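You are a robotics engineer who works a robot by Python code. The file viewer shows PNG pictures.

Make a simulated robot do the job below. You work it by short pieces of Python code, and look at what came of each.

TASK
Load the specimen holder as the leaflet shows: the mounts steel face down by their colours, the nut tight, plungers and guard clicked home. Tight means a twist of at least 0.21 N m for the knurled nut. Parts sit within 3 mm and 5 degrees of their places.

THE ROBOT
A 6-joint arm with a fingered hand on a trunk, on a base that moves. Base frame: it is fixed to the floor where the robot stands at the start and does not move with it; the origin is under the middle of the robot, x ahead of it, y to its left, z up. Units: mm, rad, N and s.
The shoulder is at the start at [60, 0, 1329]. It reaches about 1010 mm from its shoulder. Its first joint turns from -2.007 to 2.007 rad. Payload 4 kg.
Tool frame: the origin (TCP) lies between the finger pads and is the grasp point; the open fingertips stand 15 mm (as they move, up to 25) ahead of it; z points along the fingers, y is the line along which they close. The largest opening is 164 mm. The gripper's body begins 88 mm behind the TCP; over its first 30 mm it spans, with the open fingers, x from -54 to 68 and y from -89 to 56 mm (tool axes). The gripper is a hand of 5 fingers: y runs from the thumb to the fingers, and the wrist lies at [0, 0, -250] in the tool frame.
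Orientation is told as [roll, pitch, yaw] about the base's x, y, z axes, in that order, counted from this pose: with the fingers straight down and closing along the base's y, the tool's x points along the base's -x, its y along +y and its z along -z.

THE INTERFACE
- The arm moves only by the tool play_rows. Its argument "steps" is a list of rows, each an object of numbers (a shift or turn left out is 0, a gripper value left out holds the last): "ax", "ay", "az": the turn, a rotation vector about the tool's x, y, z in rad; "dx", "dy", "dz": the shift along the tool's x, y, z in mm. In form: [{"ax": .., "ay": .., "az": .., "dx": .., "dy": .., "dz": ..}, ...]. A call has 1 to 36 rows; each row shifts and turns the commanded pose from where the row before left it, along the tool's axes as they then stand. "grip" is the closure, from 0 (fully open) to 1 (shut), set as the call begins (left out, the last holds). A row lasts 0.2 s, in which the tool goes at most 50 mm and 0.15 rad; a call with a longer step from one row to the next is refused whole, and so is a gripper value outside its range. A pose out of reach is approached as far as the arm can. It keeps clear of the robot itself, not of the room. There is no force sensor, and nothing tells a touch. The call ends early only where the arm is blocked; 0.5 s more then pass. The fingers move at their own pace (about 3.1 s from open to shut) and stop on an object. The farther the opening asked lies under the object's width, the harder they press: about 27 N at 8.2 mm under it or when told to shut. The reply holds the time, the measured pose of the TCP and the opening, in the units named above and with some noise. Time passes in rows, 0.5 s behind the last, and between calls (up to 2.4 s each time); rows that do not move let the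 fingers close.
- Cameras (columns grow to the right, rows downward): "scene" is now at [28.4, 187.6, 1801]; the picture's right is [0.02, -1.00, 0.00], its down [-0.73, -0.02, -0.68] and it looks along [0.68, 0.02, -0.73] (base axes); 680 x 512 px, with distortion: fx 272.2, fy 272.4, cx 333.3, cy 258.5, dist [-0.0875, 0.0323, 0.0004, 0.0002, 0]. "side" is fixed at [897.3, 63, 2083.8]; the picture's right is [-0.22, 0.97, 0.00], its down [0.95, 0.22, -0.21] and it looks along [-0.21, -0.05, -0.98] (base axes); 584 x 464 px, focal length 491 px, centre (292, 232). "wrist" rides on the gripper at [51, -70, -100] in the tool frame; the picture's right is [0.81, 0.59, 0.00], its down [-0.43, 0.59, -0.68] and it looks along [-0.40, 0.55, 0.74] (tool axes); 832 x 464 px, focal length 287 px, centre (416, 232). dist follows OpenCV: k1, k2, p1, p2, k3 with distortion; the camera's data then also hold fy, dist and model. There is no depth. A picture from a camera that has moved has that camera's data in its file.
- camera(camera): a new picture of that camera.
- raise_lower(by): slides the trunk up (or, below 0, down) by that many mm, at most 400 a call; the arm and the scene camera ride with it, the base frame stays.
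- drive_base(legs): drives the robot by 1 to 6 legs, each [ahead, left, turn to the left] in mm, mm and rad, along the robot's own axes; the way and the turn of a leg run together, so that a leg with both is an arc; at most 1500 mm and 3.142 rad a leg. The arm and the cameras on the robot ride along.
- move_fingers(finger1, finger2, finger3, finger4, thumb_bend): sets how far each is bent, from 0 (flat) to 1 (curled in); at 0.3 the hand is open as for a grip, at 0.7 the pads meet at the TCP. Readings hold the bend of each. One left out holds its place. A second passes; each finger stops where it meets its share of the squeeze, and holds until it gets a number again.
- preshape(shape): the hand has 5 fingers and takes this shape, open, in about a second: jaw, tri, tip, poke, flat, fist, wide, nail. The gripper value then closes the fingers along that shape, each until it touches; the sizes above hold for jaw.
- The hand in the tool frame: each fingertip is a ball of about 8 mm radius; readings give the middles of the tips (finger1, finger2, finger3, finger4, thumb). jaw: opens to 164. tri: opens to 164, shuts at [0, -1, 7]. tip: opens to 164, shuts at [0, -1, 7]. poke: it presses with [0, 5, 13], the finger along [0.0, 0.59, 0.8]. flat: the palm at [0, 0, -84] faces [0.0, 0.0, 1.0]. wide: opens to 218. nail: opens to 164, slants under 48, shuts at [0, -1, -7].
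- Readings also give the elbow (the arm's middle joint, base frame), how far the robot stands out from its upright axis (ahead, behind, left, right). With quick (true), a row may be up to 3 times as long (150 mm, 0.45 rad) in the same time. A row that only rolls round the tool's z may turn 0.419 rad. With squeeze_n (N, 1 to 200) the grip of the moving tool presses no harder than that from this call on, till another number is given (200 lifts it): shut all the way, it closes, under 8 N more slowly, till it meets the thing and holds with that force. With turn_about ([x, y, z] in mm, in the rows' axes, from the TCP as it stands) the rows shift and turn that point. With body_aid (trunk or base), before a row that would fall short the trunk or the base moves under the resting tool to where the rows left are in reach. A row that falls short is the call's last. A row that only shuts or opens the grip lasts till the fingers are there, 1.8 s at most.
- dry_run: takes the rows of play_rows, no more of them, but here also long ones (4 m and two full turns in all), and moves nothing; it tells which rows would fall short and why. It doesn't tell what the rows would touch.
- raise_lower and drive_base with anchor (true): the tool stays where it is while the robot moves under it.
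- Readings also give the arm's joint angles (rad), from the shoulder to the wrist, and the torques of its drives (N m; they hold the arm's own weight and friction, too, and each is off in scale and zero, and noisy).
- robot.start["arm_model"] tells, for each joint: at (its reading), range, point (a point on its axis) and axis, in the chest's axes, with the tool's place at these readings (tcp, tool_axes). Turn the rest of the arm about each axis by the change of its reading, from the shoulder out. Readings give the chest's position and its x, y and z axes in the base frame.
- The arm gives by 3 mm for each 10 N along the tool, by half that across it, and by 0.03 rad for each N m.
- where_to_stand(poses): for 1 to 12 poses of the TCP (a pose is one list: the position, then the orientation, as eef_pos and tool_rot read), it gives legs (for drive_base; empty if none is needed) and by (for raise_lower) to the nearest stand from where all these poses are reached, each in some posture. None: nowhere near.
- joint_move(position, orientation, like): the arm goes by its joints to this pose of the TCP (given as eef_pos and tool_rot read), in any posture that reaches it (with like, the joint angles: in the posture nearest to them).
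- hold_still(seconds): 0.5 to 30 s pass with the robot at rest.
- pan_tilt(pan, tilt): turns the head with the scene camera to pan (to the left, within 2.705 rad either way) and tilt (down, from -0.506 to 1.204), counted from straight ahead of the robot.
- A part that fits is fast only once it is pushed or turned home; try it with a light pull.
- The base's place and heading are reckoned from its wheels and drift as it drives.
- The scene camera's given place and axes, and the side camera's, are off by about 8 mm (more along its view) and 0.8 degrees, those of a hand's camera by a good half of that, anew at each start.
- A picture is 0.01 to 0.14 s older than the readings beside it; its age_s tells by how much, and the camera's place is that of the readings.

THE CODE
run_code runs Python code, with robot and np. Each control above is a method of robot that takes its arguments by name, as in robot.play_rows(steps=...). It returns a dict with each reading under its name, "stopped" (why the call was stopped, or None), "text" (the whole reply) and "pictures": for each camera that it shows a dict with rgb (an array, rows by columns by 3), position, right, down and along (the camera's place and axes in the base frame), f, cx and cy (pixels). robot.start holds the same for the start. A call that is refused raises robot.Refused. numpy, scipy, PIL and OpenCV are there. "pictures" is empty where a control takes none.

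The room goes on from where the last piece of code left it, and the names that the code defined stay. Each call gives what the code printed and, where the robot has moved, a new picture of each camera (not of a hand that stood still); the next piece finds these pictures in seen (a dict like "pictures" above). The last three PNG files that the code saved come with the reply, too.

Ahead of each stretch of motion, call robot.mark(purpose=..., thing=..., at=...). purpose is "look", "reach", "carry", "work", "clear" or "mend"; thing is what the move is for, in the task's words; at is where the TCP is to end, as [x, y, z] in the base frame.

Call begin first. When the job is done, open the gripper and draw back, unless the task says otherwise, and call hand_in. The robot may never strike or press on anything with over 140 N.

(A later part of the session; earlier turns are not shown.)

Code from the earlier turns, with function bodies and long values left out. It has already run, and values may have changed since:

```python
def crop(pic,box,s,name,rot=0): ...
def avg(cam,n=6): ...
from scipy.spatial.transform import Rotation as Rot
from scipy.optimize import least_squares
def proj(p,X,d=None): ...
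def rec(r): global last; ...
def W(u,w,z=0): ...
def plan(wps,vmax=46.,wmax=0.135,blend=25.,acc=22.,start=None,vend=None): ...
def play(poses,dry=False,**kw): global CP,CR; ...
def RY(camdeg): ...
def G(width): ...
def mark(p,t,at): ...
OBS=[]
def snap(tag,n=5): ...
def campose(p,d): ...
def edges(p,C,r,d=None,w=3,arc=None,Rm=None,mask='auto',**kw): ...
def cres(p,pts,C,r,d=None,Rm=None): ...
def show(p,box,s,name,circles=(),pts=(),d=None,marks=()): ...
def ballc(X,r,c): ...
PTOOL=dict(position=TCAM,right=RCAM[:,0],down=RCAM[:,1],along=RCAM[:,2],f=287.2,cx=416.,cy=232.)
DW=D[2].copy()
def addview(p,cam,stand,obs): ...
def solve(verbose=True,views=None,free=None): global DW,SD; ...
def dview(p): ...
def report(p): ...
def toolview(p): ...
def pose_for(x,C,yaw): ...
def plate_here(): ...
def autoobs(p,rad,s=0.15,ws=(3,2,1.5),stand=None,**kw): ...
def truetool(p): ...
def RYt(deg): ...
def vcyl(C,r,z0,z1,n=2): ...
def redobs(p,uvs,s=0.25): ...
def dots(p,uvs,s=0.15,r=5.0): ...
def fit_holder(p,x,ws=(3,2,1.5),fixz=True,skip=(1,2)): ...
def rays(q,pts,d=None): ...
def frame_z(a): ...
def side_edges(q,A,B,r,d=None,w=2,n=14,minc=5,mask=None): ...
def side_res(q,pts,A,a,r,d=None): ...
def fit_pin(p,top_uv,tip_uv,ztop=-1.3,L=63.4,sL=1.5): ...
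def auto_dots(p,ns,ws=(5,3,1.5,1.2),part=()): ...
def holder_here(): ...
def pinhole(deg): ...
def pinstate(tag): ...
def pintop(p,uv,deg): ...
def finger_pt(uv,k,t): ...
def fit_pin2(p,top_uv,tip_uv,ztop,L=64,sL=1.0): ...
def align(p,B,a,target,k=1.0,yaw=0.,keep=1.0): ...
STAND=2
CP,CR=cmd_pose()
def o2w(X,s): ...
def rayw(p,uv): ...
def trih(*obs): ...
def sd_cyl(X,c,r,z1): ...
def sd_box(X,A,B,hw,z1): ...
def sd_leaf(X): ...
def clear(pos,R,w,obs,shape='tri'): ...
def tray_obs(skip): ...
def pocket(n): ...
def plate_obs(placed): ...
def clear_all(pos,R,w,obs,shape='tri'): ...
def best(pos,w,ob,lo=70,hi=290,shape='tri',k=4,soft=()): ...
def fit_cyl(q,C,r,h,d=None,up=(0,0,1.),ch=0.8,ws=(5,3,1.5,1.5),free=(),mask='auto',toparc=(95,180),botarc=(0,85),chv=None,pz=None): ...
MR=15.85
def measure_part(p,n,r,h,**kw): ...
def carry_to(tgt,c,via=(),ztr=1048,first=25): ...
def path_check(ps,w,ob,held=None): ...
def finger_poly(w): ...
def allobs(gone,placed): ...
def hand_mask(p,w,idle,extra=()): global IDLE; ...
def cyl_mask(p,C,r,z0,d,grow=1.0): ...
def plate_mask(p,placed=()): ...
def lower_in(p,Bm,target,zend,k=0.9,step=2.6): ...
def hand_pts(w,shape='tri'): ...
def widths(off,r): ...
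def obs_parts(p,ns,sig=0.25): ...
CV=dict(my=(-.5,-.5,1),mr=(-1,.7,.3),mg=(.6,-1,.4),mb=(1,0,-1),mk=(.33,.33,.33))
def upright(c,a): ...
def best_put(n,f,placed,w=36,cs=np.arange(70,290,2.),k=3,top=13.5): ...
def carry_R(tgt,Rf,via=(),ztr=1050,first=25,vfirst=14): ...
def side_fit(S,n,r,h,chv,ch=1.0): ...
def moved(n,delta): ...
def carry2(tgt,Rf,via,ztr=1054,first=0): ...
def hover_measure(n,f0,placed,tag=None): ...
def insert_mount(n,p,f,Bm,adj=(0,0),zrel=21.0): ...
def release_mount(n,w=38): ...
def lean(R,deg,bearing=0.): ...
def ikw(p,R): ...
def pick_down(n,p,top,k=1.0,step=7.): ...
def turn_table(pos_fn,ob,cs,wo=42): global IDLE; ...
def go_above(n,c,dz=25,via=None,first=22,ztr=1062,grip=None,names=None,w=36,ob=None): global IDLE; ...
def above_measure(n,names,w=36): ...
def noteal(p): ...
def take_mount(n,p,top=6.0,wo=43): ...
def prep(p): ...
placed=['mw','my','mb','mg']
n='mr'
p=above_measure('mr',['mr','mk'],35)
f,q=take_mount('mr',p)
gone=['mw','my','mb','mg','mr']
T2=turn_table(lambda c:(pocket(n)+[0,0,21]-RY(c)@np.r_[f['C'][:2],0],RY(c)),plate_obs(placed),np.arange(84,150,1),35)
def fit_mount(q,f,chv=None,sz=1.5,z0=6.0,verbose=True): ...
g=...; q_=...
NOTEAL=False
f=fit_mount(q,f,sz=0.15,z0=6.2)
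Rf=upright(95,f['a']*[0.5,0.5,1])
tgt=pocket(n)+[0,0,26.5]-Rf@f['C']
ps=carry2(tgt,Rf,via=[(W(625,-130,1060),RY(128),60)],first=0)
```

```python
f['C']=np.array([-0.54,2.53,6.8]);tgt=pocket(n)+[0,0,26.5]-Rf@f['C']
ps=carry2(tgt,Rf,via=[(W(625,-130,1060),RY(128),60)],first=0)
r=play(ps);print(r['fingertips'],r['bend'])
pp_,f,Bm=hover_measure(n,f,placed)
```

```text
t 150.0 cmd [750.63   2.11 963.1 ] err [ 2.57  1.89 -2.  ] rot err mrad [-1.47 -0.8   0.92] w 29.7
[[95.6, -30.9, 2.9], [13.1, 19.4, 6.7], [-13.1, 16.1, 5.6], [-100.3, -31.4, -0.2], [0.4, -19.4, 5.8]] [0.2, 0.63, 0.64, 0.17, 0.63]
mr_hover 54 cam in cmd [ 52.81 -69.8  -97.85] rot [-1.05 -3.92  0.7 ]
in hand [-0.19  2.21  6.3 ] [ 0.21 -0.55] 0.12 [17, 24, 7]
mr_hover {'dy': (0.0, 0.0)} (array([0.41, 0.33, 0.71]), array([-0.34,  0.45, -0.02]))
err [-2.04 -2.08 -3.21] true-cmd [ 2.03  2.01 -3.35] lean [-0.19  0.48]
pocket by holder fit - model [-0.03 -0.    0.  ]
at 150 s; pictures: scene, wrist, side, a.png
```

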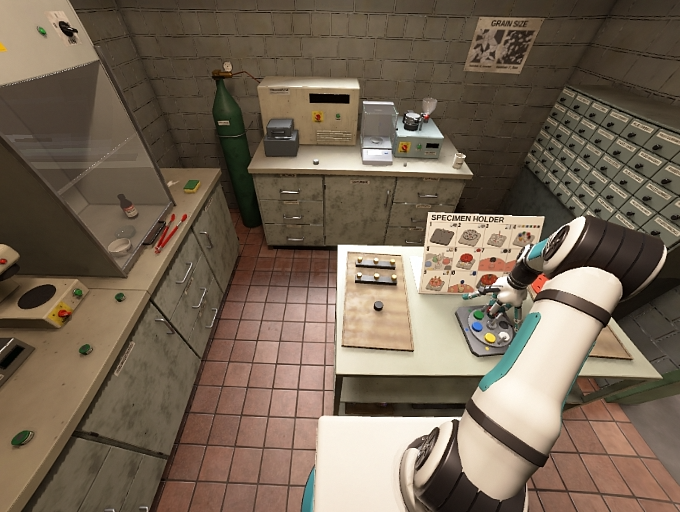

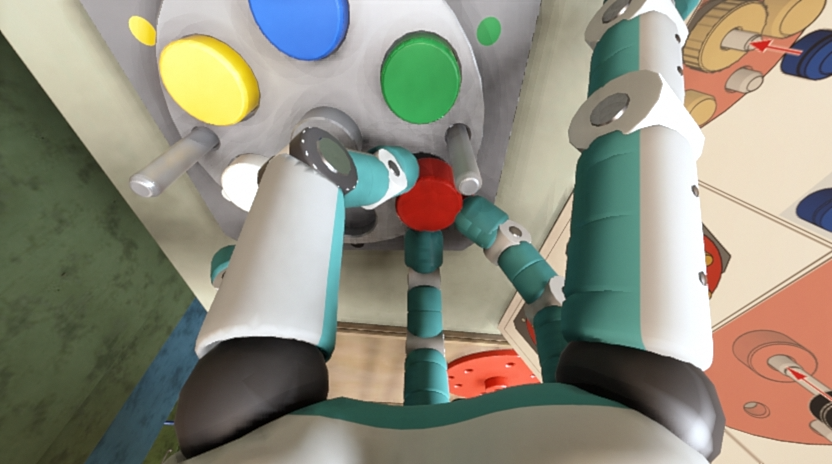

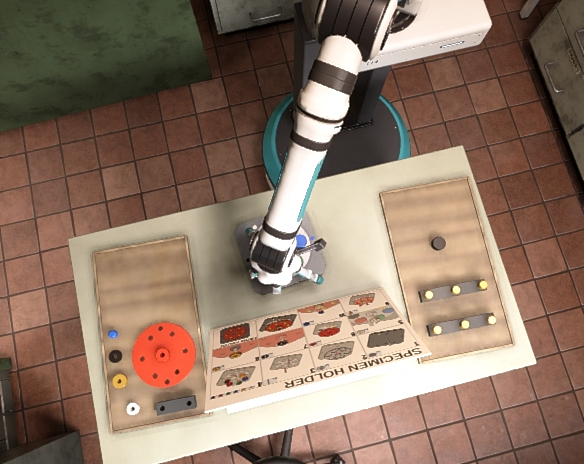

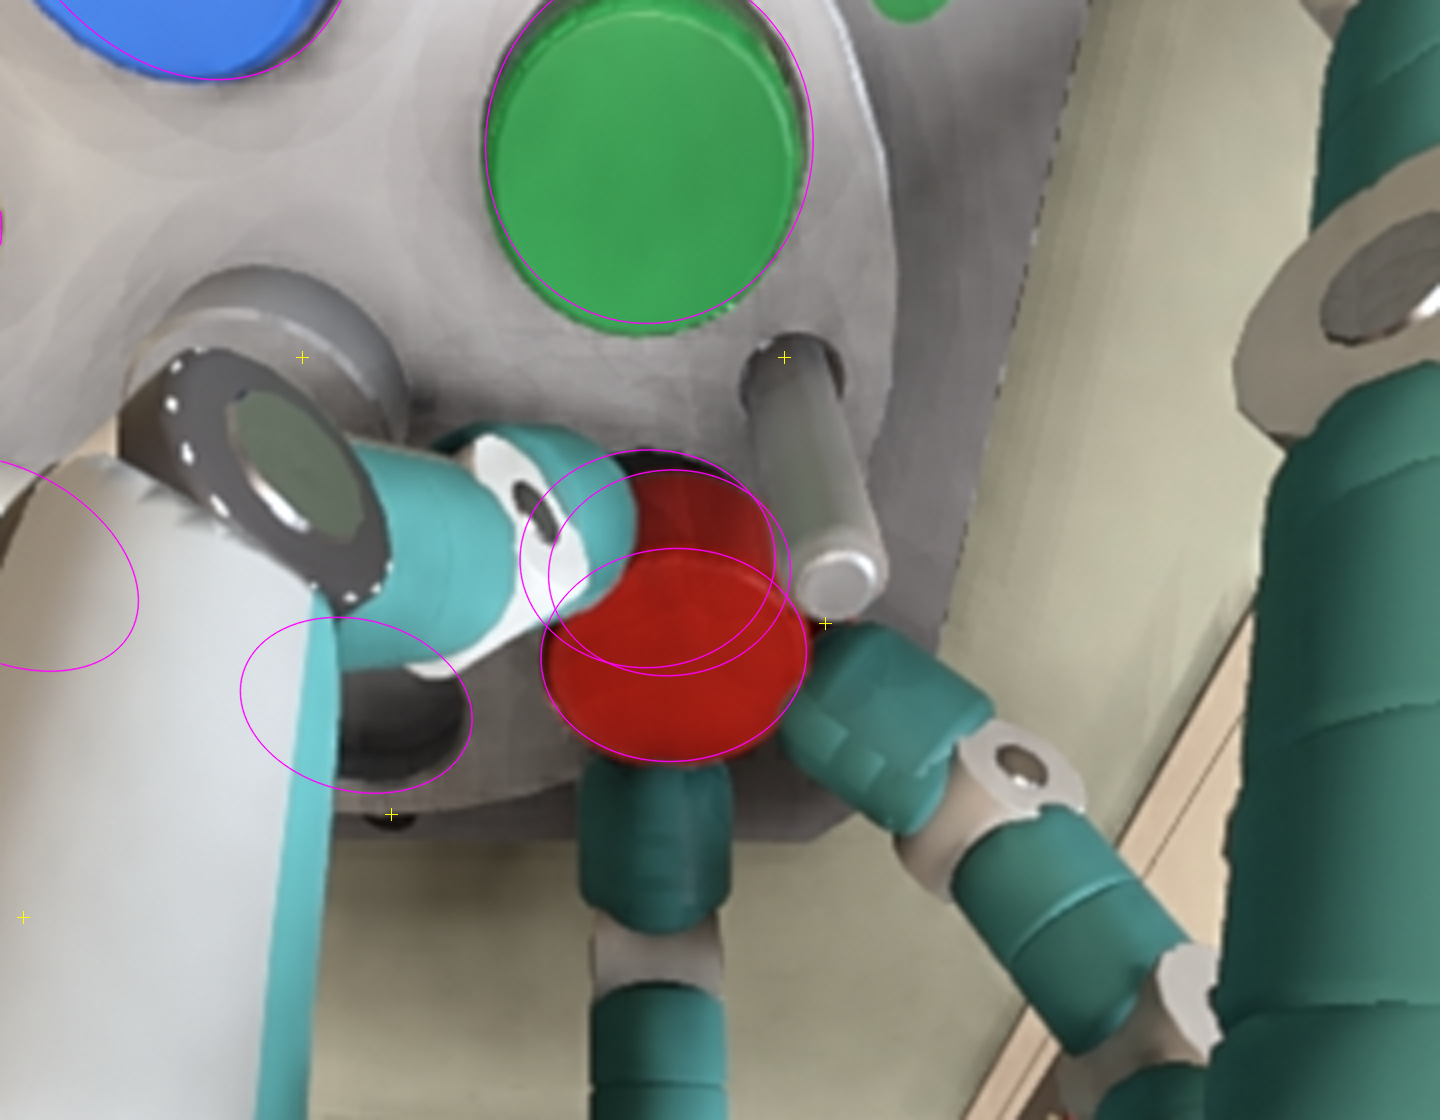

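```python
o=auto_dots(pp_,['dg']);addview(pp_,'DW',STAND,o);solve(False);report(pp_)
o_,R=truetool(pp_);print('err',pocket(n)-(o_+R@Bm))
if insert_mount(n,pp_,f,Bm,adj=(0,0)): release_mount(n,35)
```

```text
mr_hover {'dy': (-0.0, 0.0), 'dg': (0.0, -0.0)} (array([0.84, 0.7 , 0.15]), array([-0.32,  0.85, -0.52]))
err [-2.48 -2.48 -3.89]
t 151.4 cmd [748.39  -0.13 953.91] err [ 1.01 -1.17 -1.51] rot err mrad [ 0.39 -1.55  0.92] w 29.7
mr_in 55 cam in cmd [ 52.34 -67.32 -99.65] rot [-2.35 -1.74  0.15]
torque change [ 0.45  0.74  0.12  0.37  0.02  0.08 -0.11] z err change 0.48746391796430544 in hand shift px [0.42 0.48] [[95.6, -30.9, 2.9], [14.5, 19.0, 6.1], [-13.1, 16.1, 5.6], [-100.3, -31.4, -0.2], [0.4, -19.4, 5.8]]
t 152.9 cmd [748.39  -0.13 954.91] err [ 1.61  0.03 -1.01] rot err mrad [ 0.39 -1.55  0.92] w 35.7
mr_released 56 cam in cmd [ 51.27 -67.32 -99.45] rot [-1.54 -3.12 -0.59]
top over holder [ 0.81  0.59 11.69]
at 153 s; pictures: scene, wrist, side, b.png, a.png
```

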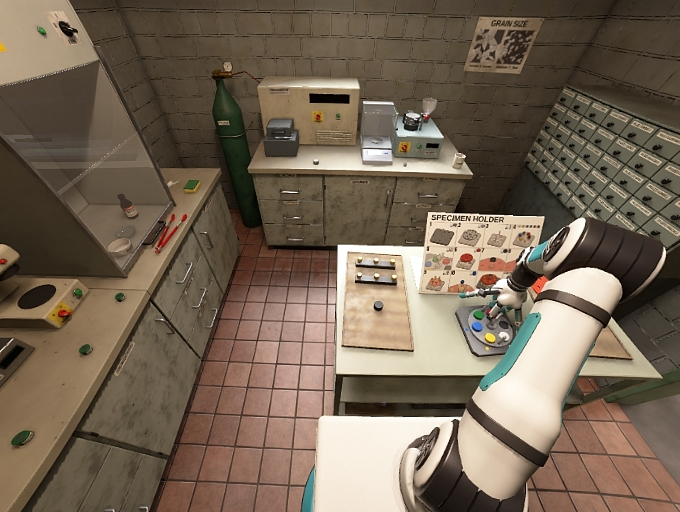

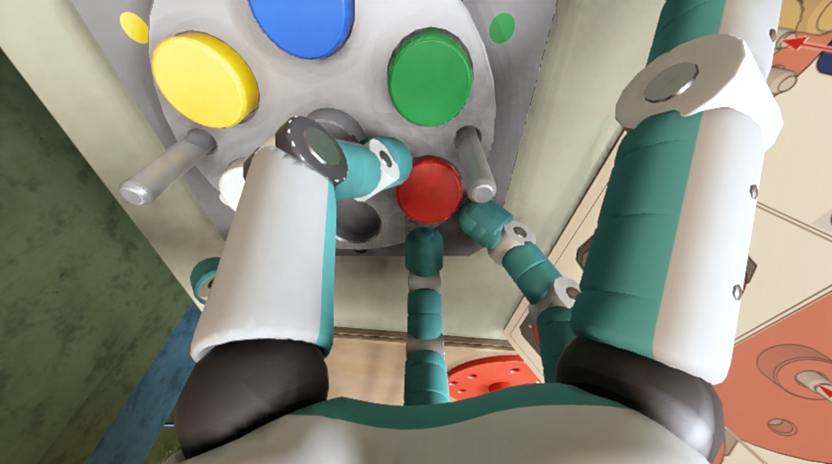

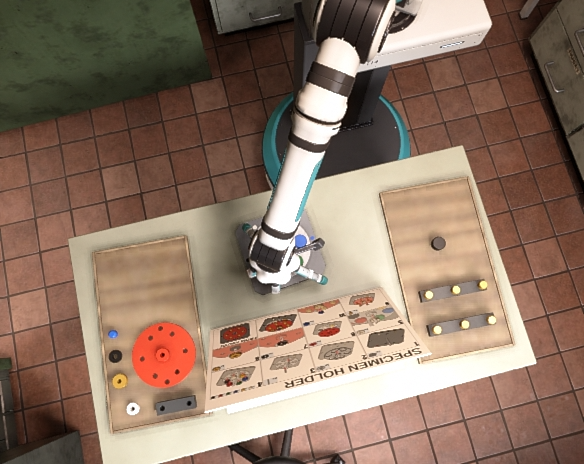

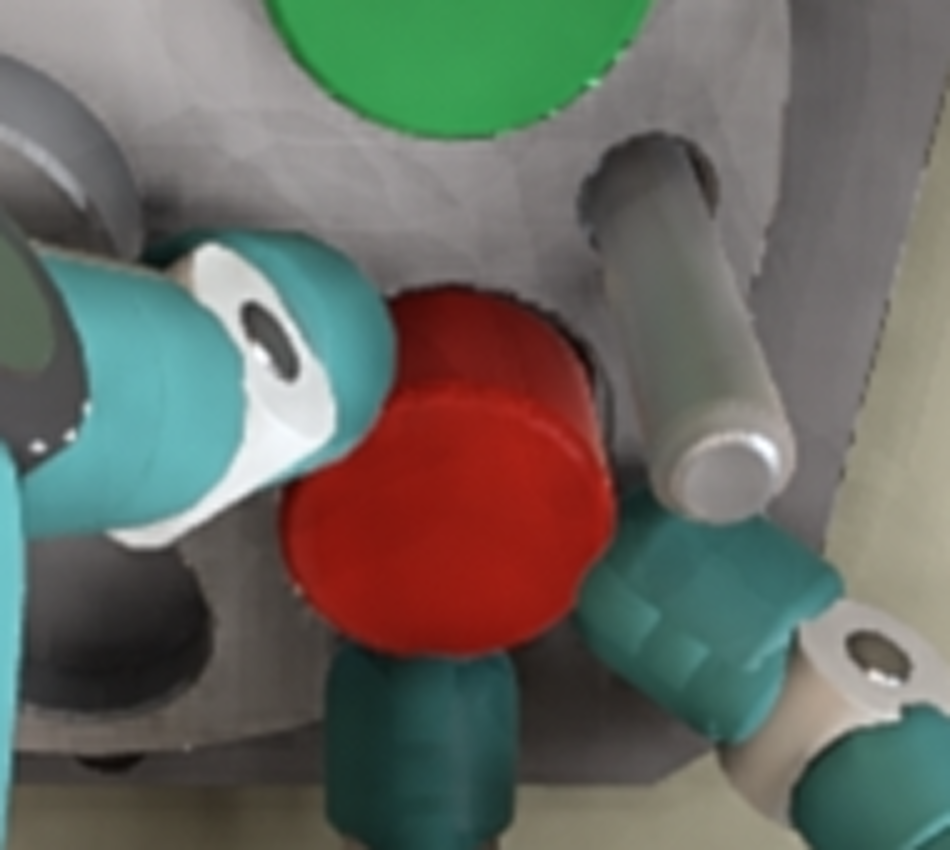

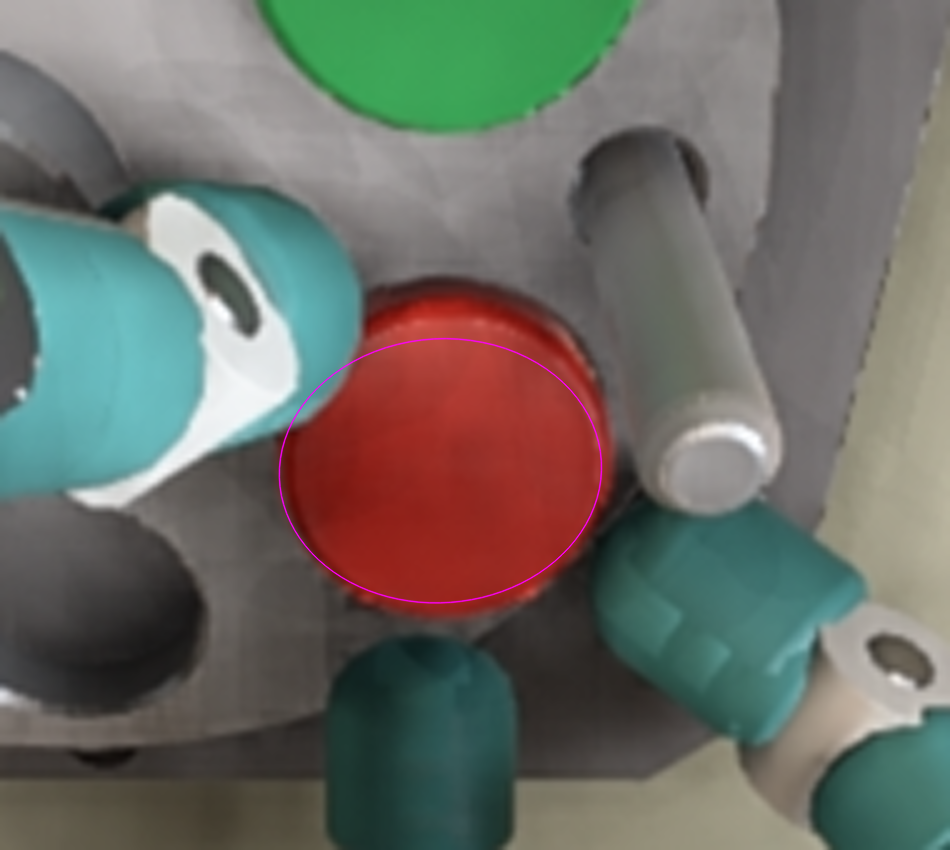

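```python
p=OBS[56];d=dview(p)
crop(p,(380,140,480,240),10,'a.png')
def fit_top(p,C,r,d,ws=(7,4,2,1.5),chv=(-1,0.7,0.3),a0=(0,0),sxy=None):
    x=np.r_[C,a0]
    for w in ws:
        Rm=Rot.from_rotvec([x[3],x[4],0]).as_matrix()
        E=edges(p,x[:3],r,d,w=w,Rm=Rm,minc=4,ch=chv,sign=1,arc=(70,180))
        s=least_squares(lambda v:cres(p,E,v[:3],r,d,Rot.from_rotvec([v[3],v[4],0]).as_matrix()),x,loss='cauchy',f_scale=0.5,x_scale=[1,1,1,.02,.02]);x=s.x
    return x,E
pts=np.array([(445,319),(400,323),(500,330),(560,370),(590,430),(590,490),(560,550),(500,595),(440,605),(380,592),(320,545),(295,480)])/5+[340,100]
for a0 in ((0,0),(0.2,0),(-0.2,0),(0,0.2),(0,-0.2)):
    s=least_squares(lambda v:cres(p,pts,v[:3],MR-1.0,d,Rot.from_rotvec([v[3],v[4],0]).as_matrix()),np.r_[pocket('mr')+[0,0,10],a0],x_scale=[1,1,1,.02,.02]);x=s.x
    print(x[:3]-pocket('mr'),np.degrees(x[3:]),'normal',Rot.from_rotvec([x[3],x[4],0]).as_matrix()[:,2],np.round(np.abs(s.fun).mean(),2))
print('cam - pocket',campose(p,d)[0]-pocket('mr'));print(last['fingertips'],last['bend'])
s_=avg('side',5);crop(s_,(240,215,330,305),10,'b.png')
```

```text
[-0.05  0.57  7.59] [-12.84 -10.88] normal [-0.19  0.22  0.96] 0.13
[-0.05  0.57  7.59] [-12.84 -10.88] normal [-0.19  0.22  0.96] 0.13
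[-0.05  0.57  7.59] [-12.84 -10.88] normal [-0.19  0.22  0.96] 0.13
[-0.05  0.57  7.59] [-12.84 -10.88] normal [-0.19  0.22  0.96] 0.13
[-0.05  0.57  7.59] [-12.84 -10.88] normal [-0.19  0.22  0.96] 0.13
cam - pocket [-48.63  67.98 125.01]
[[109.0, -36.6, -7.1], [14.6, 19.7, 6.1], [-15.1, 19.4, 5.2], [-108.1, -35.2, -6.3], [0.0, -24.9, 6.4]] [0.08, 0.62, 0.62, 0.09, 0.61]
at 153 s; pictures: a.png, b.png
```

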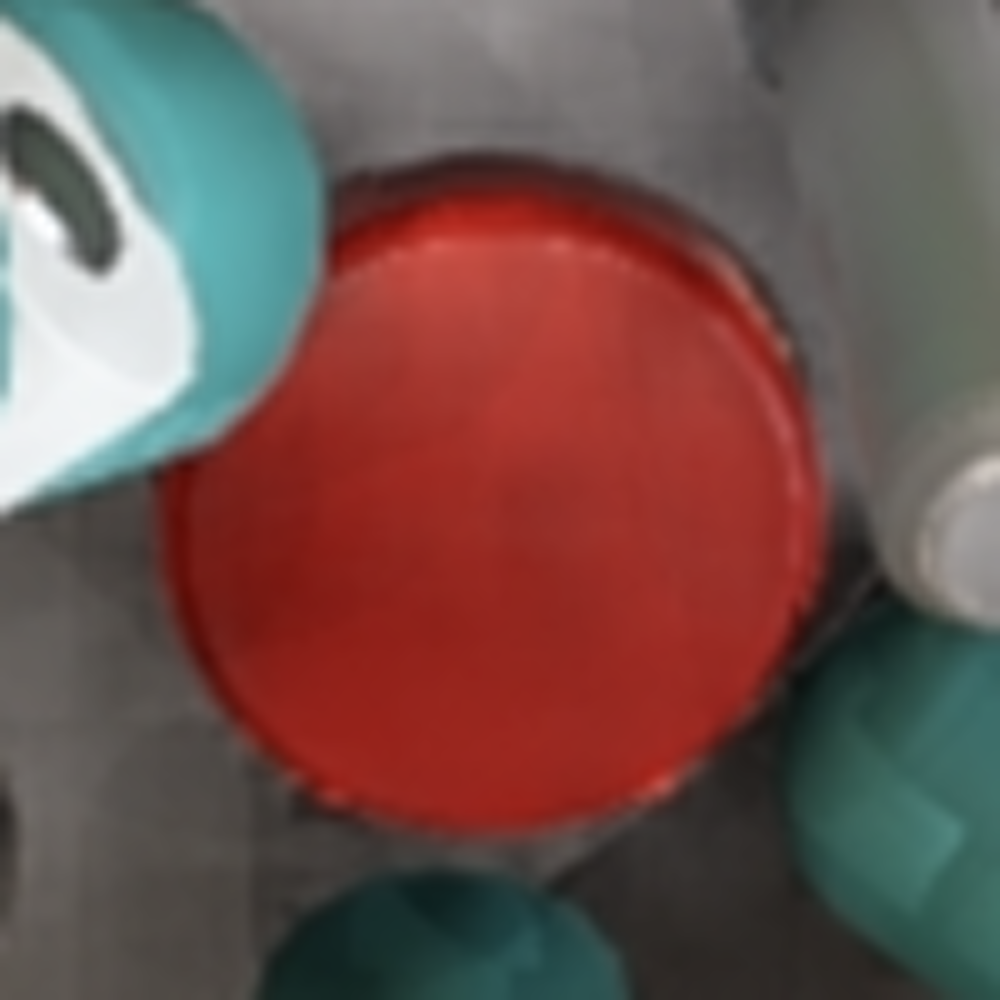

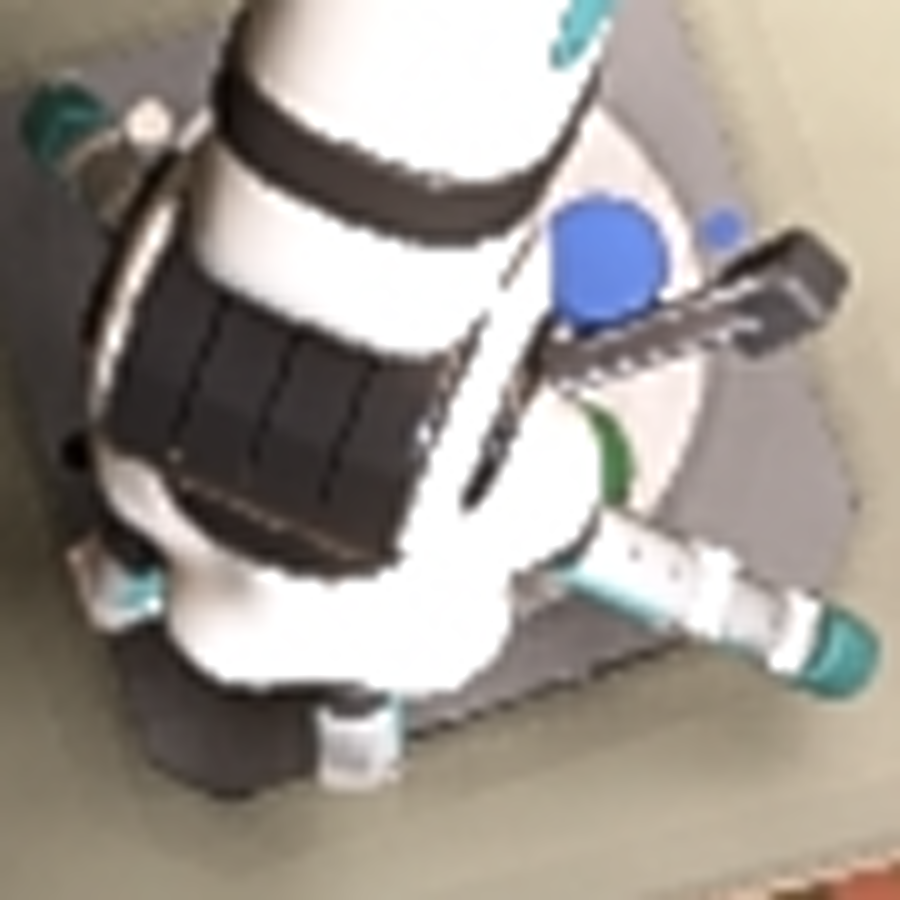

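```python
t=CP+CR@[0.5,3.6,0]+[0,0,-1.0]
mark('mend','red mount',t)
r=play([(CP+(t-CP)*0.5,CR),(t,CR)])
p=snap('mr_nudged');p['occ']=hand_mask(p,35,0.09)
o=auto_dots(p,['dy','dg']);addview(p,'DW',STAND,o);solve(False)
show(p,(340,100,530,270),5,'a.png',[(pocket(n)+[0,0,9],MR)],d=dview(p));print(r['fingertips'])
```

```text
t 153.8 cmd [751.92  -1.02 953.89] err [ 2.28 -0.08 -0.89] rot err mrad [-1.47 -0.8   0.92] w 37.0
mr_nudged 57 cam in cmd [ 50.5  -68.11 -98.46] rot [-1.12 -3.07 -0.64]
[[111.4, -37.3, -9.8], [15.2, 20.6, 5.8], [-15.1, 19.4, 5.2], [-108.1, -35.2, -6.3], [-0.1, -25.9, 6.8]]
at 154 s; pictures: scene, wrist, side, a.png
```

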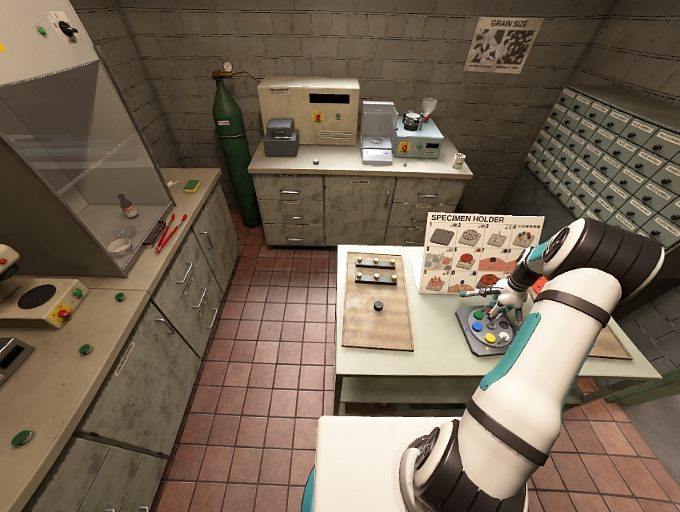

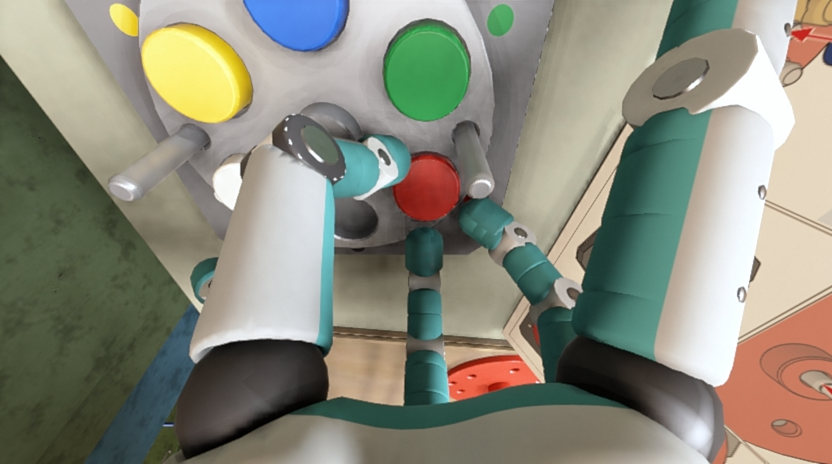

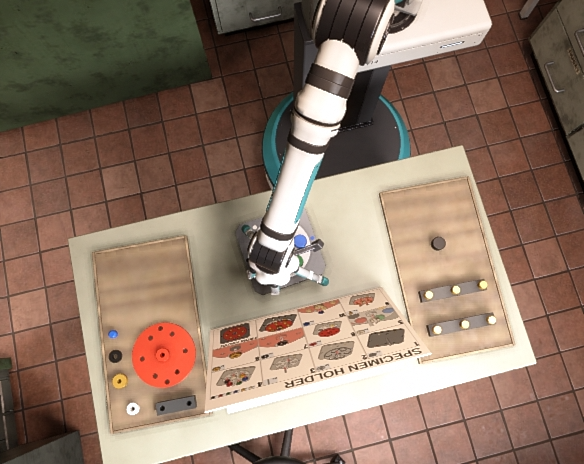

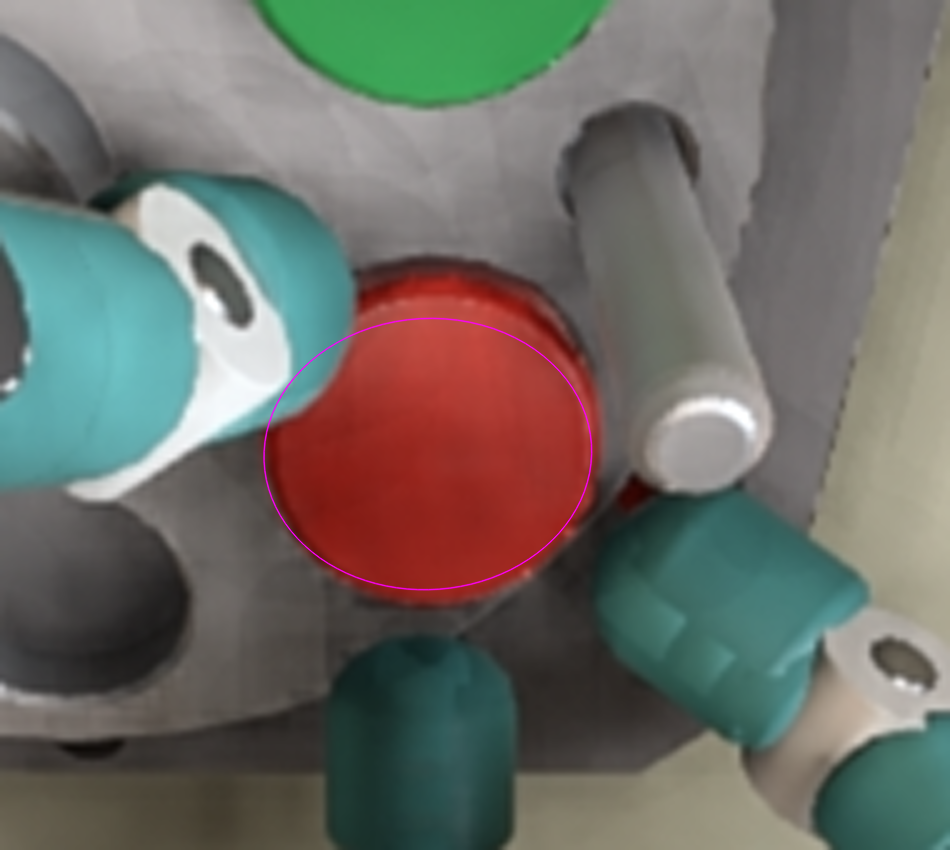

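```python
far=np.array([0.58,-0.81,0.])
o_,R=truetool(p);e_=o_-CP;print('true-cmd',e_)
t=pocket('mr')-3*far+[0,0,45]-e_
mark('mend','red mount',t)
r=play(plan([(np.r_[CP[:2],CP[2]+15],CR,6),(t,CR)],vmax=9,acc=5))
p=snap('mr_tilt2');p['occ']=hand_mask(p,36,0.05)
o=auto_dots(p,['dy','dg']);addview(p,'DW',STAND,o);solve(False)
show(p,(340,80,530,250),5,'a.png',[(pocket(n)+[0,0,9],MR),(pocket(n),17.1)],d=dview(p));print(r['fingertips'])
```

```text
true-cmd [ 1.79  0.17 -1.78]
t 155.0 cmd [748.97   2.85 976.66] err [ 0.33 -0.85 -1.26] rot err mrad [-1.47 -0.8   0.92] w 37.0
mr_tilt2 58 cam in cmd [ 51.46 -68.23 -98.79] rot [-1.54 -4.24 -1.11]
[[111.4, -37.3, -9.8], [15.2, 20.6, 5.8], [-15.1, 19.4, 5.2], [-108.1, -35.2, -6.3], [-0.1, -25.9, 6.8]]
at 155 s; pictures: scene, wrist, side, a.png
```

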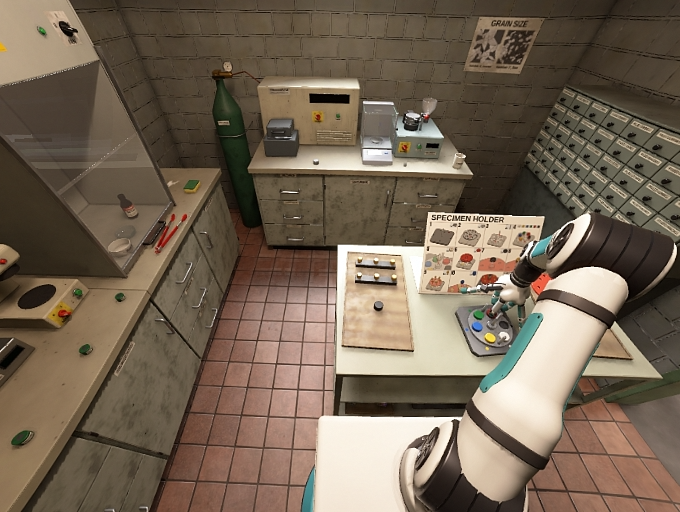

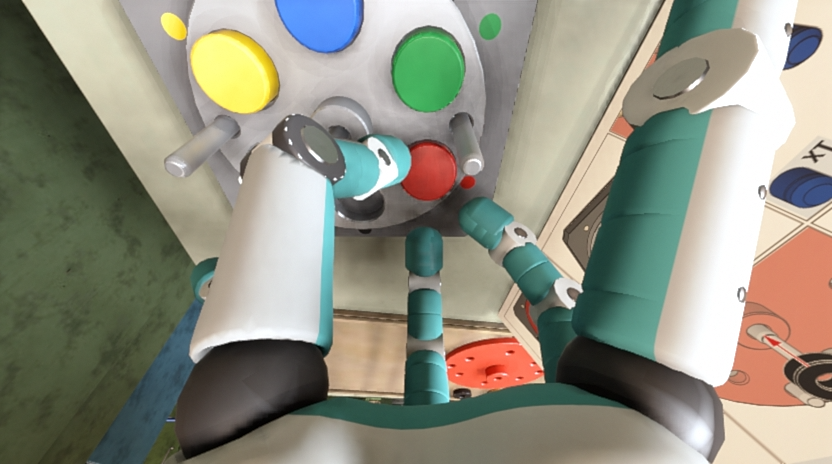

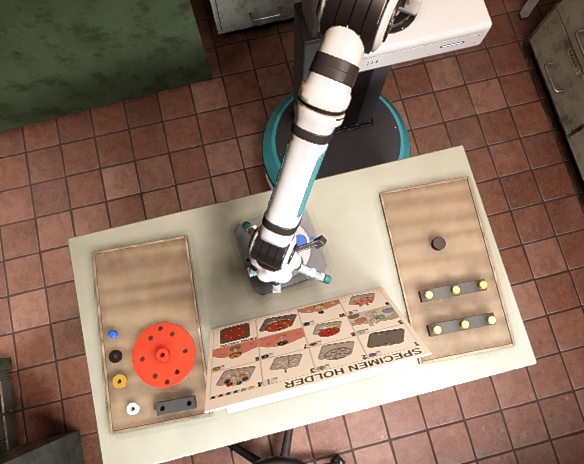

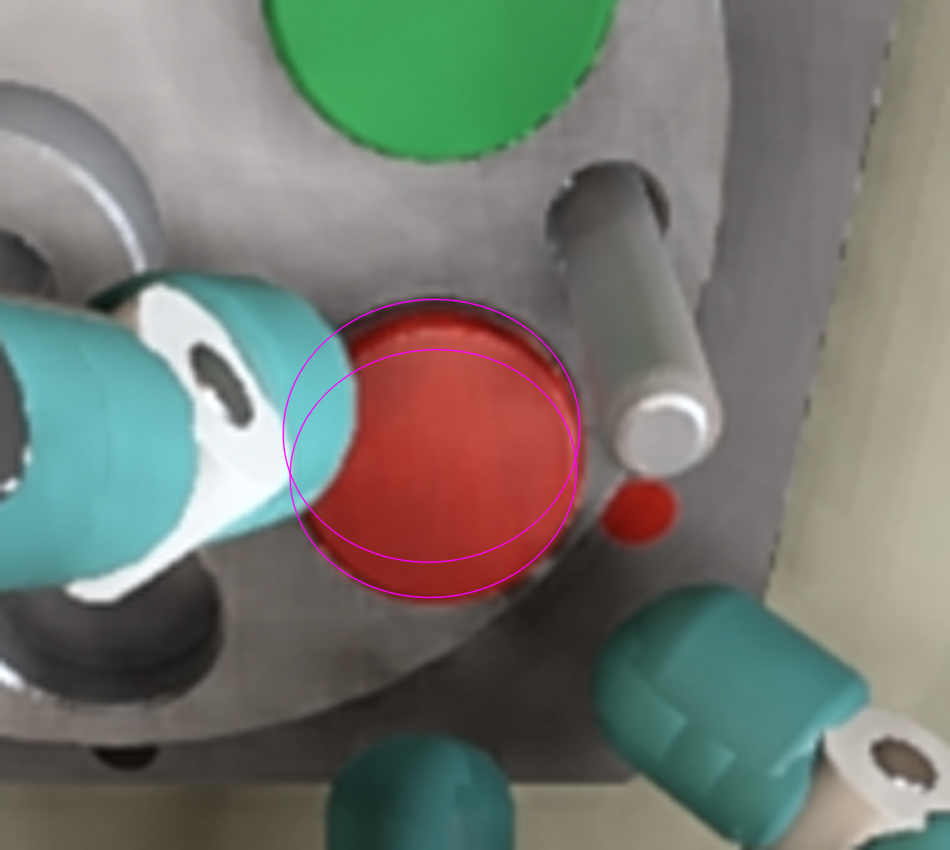

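```python
x=np.r_[pocket('mr')+[-1.9,3,12.5],np.radians([-12.8,-10.9])]
views=[OBS[56],OBS[57],OBS[58]]
for w in (4,2.5,1.5):
    Rm=Rot.from_rotvec([x[3],x[4],0]).as_matrix()
    Es=[edges(v,x[:3]-Rm[:,2],MR,dview(v),w=w,Rm=Rm,minc=6,ch=(-1,0.7,0.3),sign=1,arc=(50,180)) for v in views]
    def res(y):
        Rm=Rot.from_rotvec([y[3],y[4],0]).as_matrix();return np.concatenate([cres(v,E,y[:3]-Rm[:,2],MR,dview(v),Rm) for v,E in zip(views,Es)])
    s=least_squares(res,x,loss='cauchy',f_scale=0.5,x_scale=[1,1,1,.02,.02]);x=s.x
Rm=Rot.from_rotvec([x[3],x[4],0]).as_matrix();print(x[:3]-pocket('mr'),Rm[:,2],np.degrees(np.hypot(*x[3:])),np.median(np.abs(s.fun)),[len(E) for E in Es])
show(p,(380,125,480,225),9,'a.png',[(x[:3]-Rm[:,2],MR,Rm),(x[:3],MR-1,Rm)],[Es[2]],d=dview(p))
```

```text
[-2.17  3.94 12.29] [-0.23  0.31  0.92] 22.4570639498628 0.12959315456840348 [46, 55, 62]
at 155 s; pictures: a.png
```

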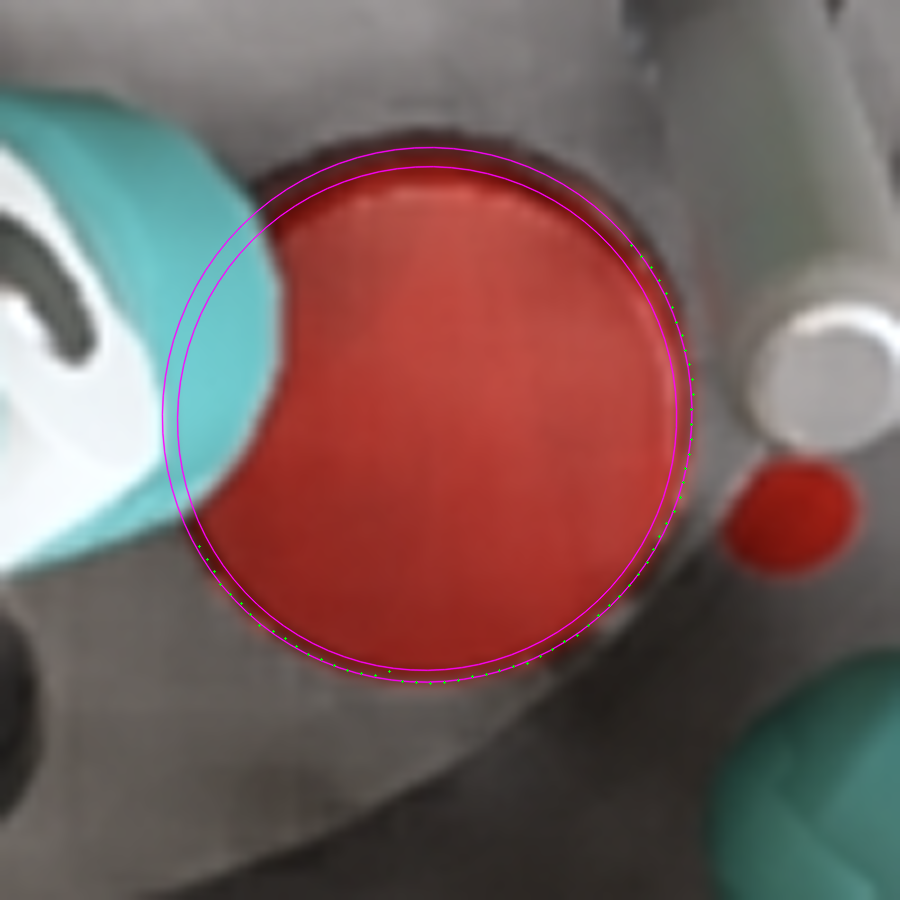

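```python
o_,R=truetool(p);e_=o_-CP;print('true-cmd',e_);P0=pocket('mr')-e_
tq=np.array(last['joint torques'])
ps=[(P0-3*far+[0,0,z],CR) for z in (44,43,41.5,39,36.5)]+[(P0-2*far+[0,0,34],CR),(P0-1*far+[0,0,31.3],CR)]
mark('mend','red mount',ps[-1][0])
r=play(ps,grip=G(5));print(np.array(r['joint torques'])-tq,r['fingertips'])
p=snap('mr_pressed');p['occ']=hand_mask(p,5,0.2)
o=auto_dots(p,['dy','dg']);addview(p,'DW',STAND,o);solve(False)
show(p,(340,80,530,250),5,'a.png',[(pocket(n)+[0,0,9],MR),(pocket(n),17.1)],d=dview(p));print(truetool(p)[0]-pocket(n))
```

```text
true-cmd [ 1.3  -0.   -1.74]
t 156.8 cmd [750.75   1.41 962.76] err [ 0.85 -1.71 -1.16] rot err mrad [-1.47 -0.8   0.92] w 6.0
[-0.77  0.14  0.27  0.19  0.01 -0.01 -0.05] [[108.3, -35.3, -5.6], [6.7, 6.7, 6.5], [-6.1, 6.4, 6.2], [-109.7, -35.9, -9.4], [0.1, -8.2, 5.3]]
mr_pressed 59 cam in cmd [  50.33  -68.73 -100.5 ] rot [-1.39 -4.85  0.12]
[-0.25  0.49 31.67]
at 157 s; pictures: scene, wrist, side, a.png
```

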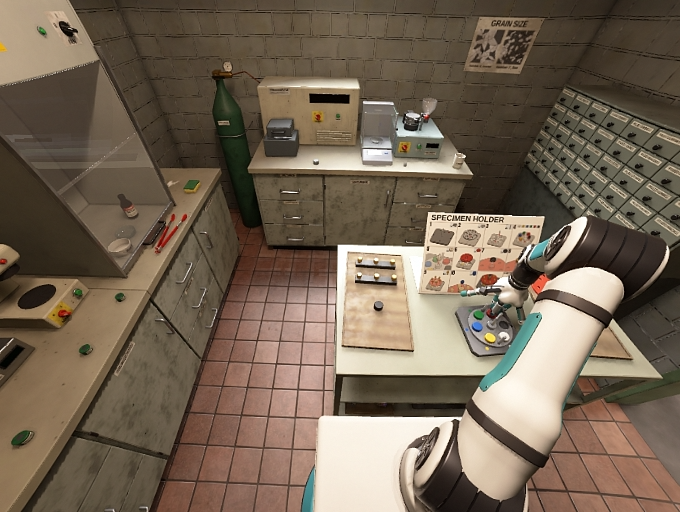

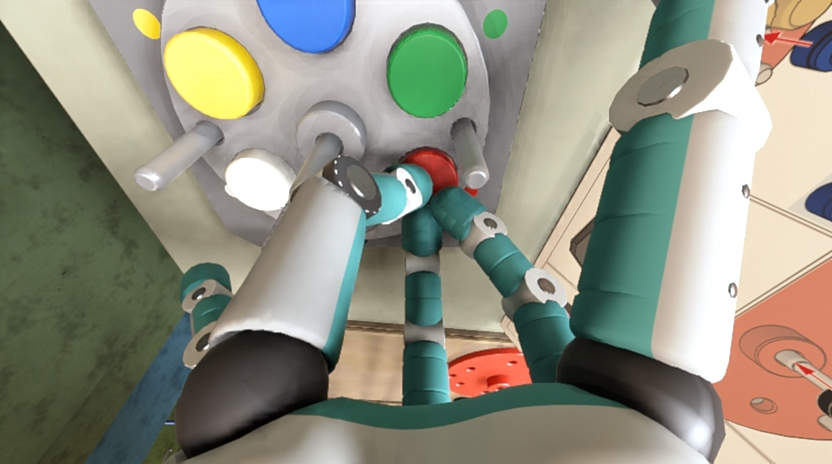

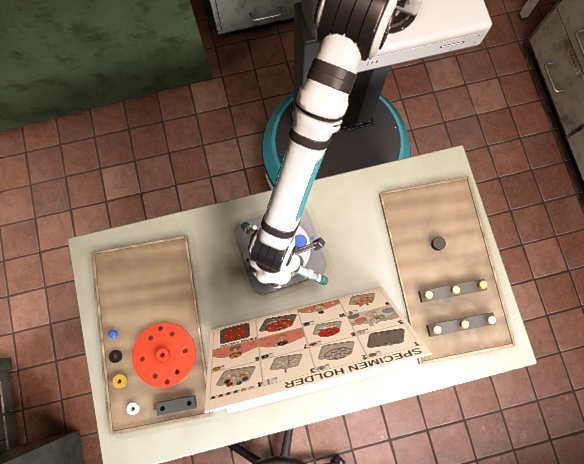

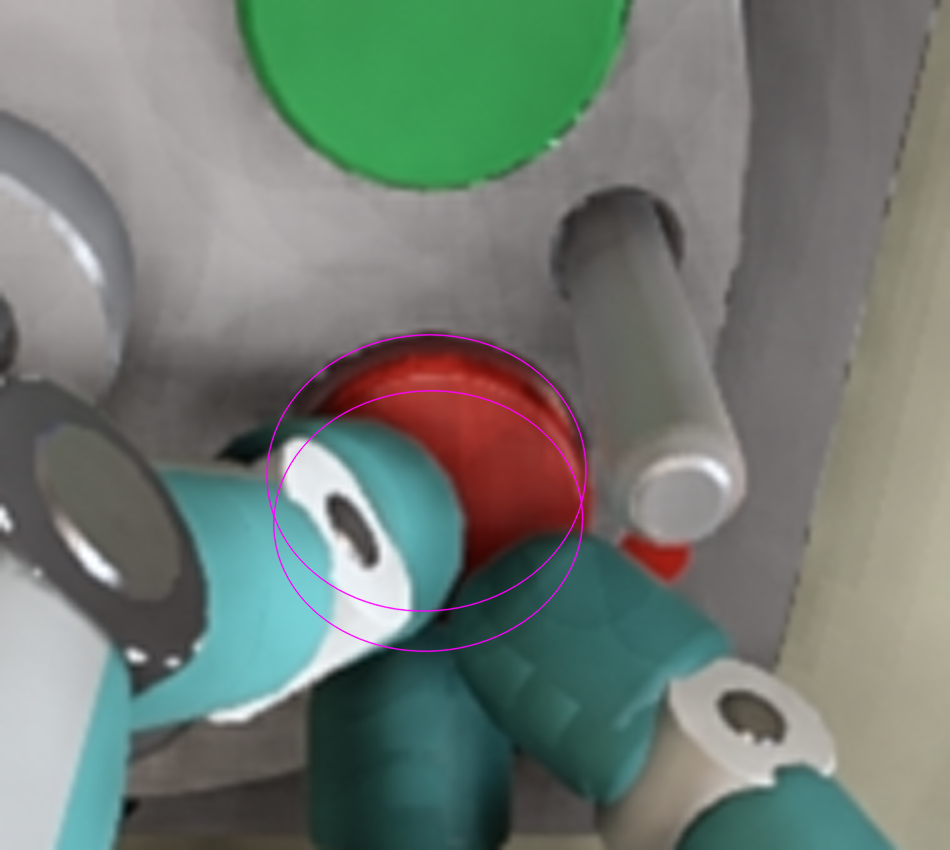

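```python
def draw_tips(p,zs,box,s,name,r=8):
    q=toolview(p);c,Rc=campose(PTOOL,DW);cs=[]
    for k in (1,2,4):
        for z in zs:
            X=np.r_[p['read']['fingertips'][k][:2],z];cs.append(ballc(X,r,c))
    show(q,box,s,name,cs)
draw_tips(OBS[59],(6.5,11.5),(370,140,500,270),7,'a.png')
draw_tips(OBS[58],(6.5,11.5),(350,120,520,290),6,'b.png')
print(DW,campose(PTOOL,DW)[0])
```

```text
[-3.79  2.71  1.67 -0.01 -0.    0.  ] [  44.92  -69.77 -101.66]
at 157 s; pictures: a.png, b.png
```

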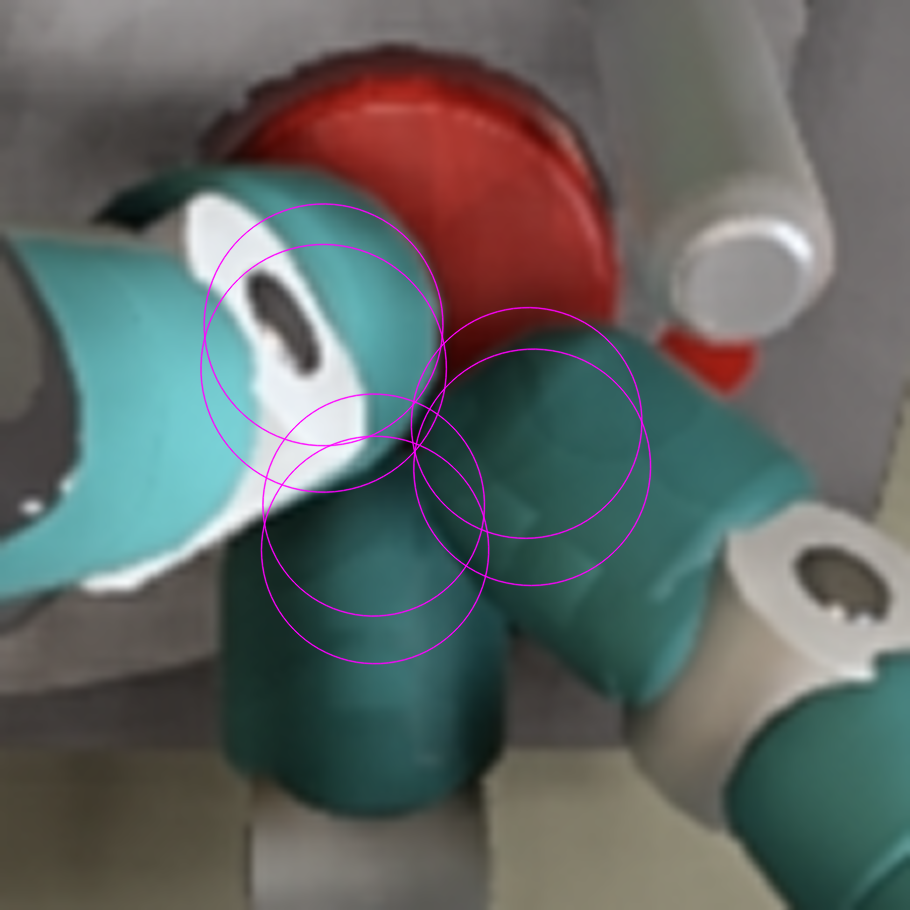

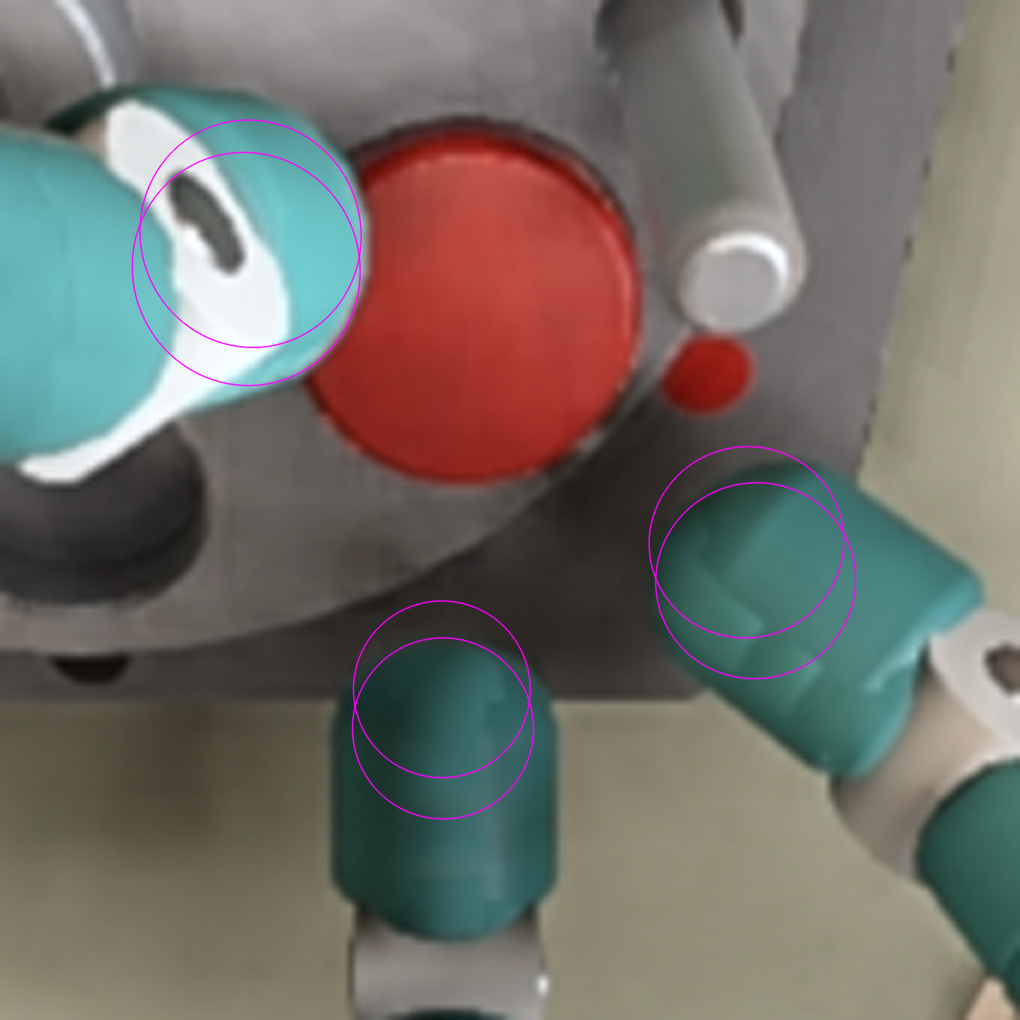

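```python
tq=np.array(last['joint torques'])
ps=[(CP+far*a+[0,0,-z],CR) for a,z in ((0.3,2),(1,4),(1.8,5.7))]
mark('mend','red mount',ps[-1][0])
r=play(ps);print(np.array(r['joint torques'])-tq,r['fingertips'])
p=snap('mr_pressed2');p['occ']=hand_mask(p,5,0.2)
o=auto_dots(p,['dy','dg']);addview(p,'DW',STAND,o);solve(False)
show(p,(340,80,530,250),5,'a.png',[(pocket(n)+[0,0,10],MR-1),(pocket(n),17.1)],d=dview(p));print(truetool(p)[0]-pocket(n))
```

```text
t 157.9 cmd [751.8   -0.05 957.06] err [ 0.7  -1.95 -0.06] rot err mrad [-0.37 -3.4   0.92] w 5.6
[ 0.44  1.19 -0.14  1.09  0.02  0.17  0.05] [[108.9, -35.2, -7.3], [7.0, 7.8, 6.0], [-6.8, 7.6, 5.4], [-111.9, -37.4, -11.3], [0.1, -9.4, 6.6]]
mr_pressed2 60 cam in cmd [ 49.98 -68.42 -99.6 ] rot [-1.99 -2.86  0.5 ]
[ 0.54 -0.74 26.55]
at 158 s; pictures: scene, wrist, side, a.png
```

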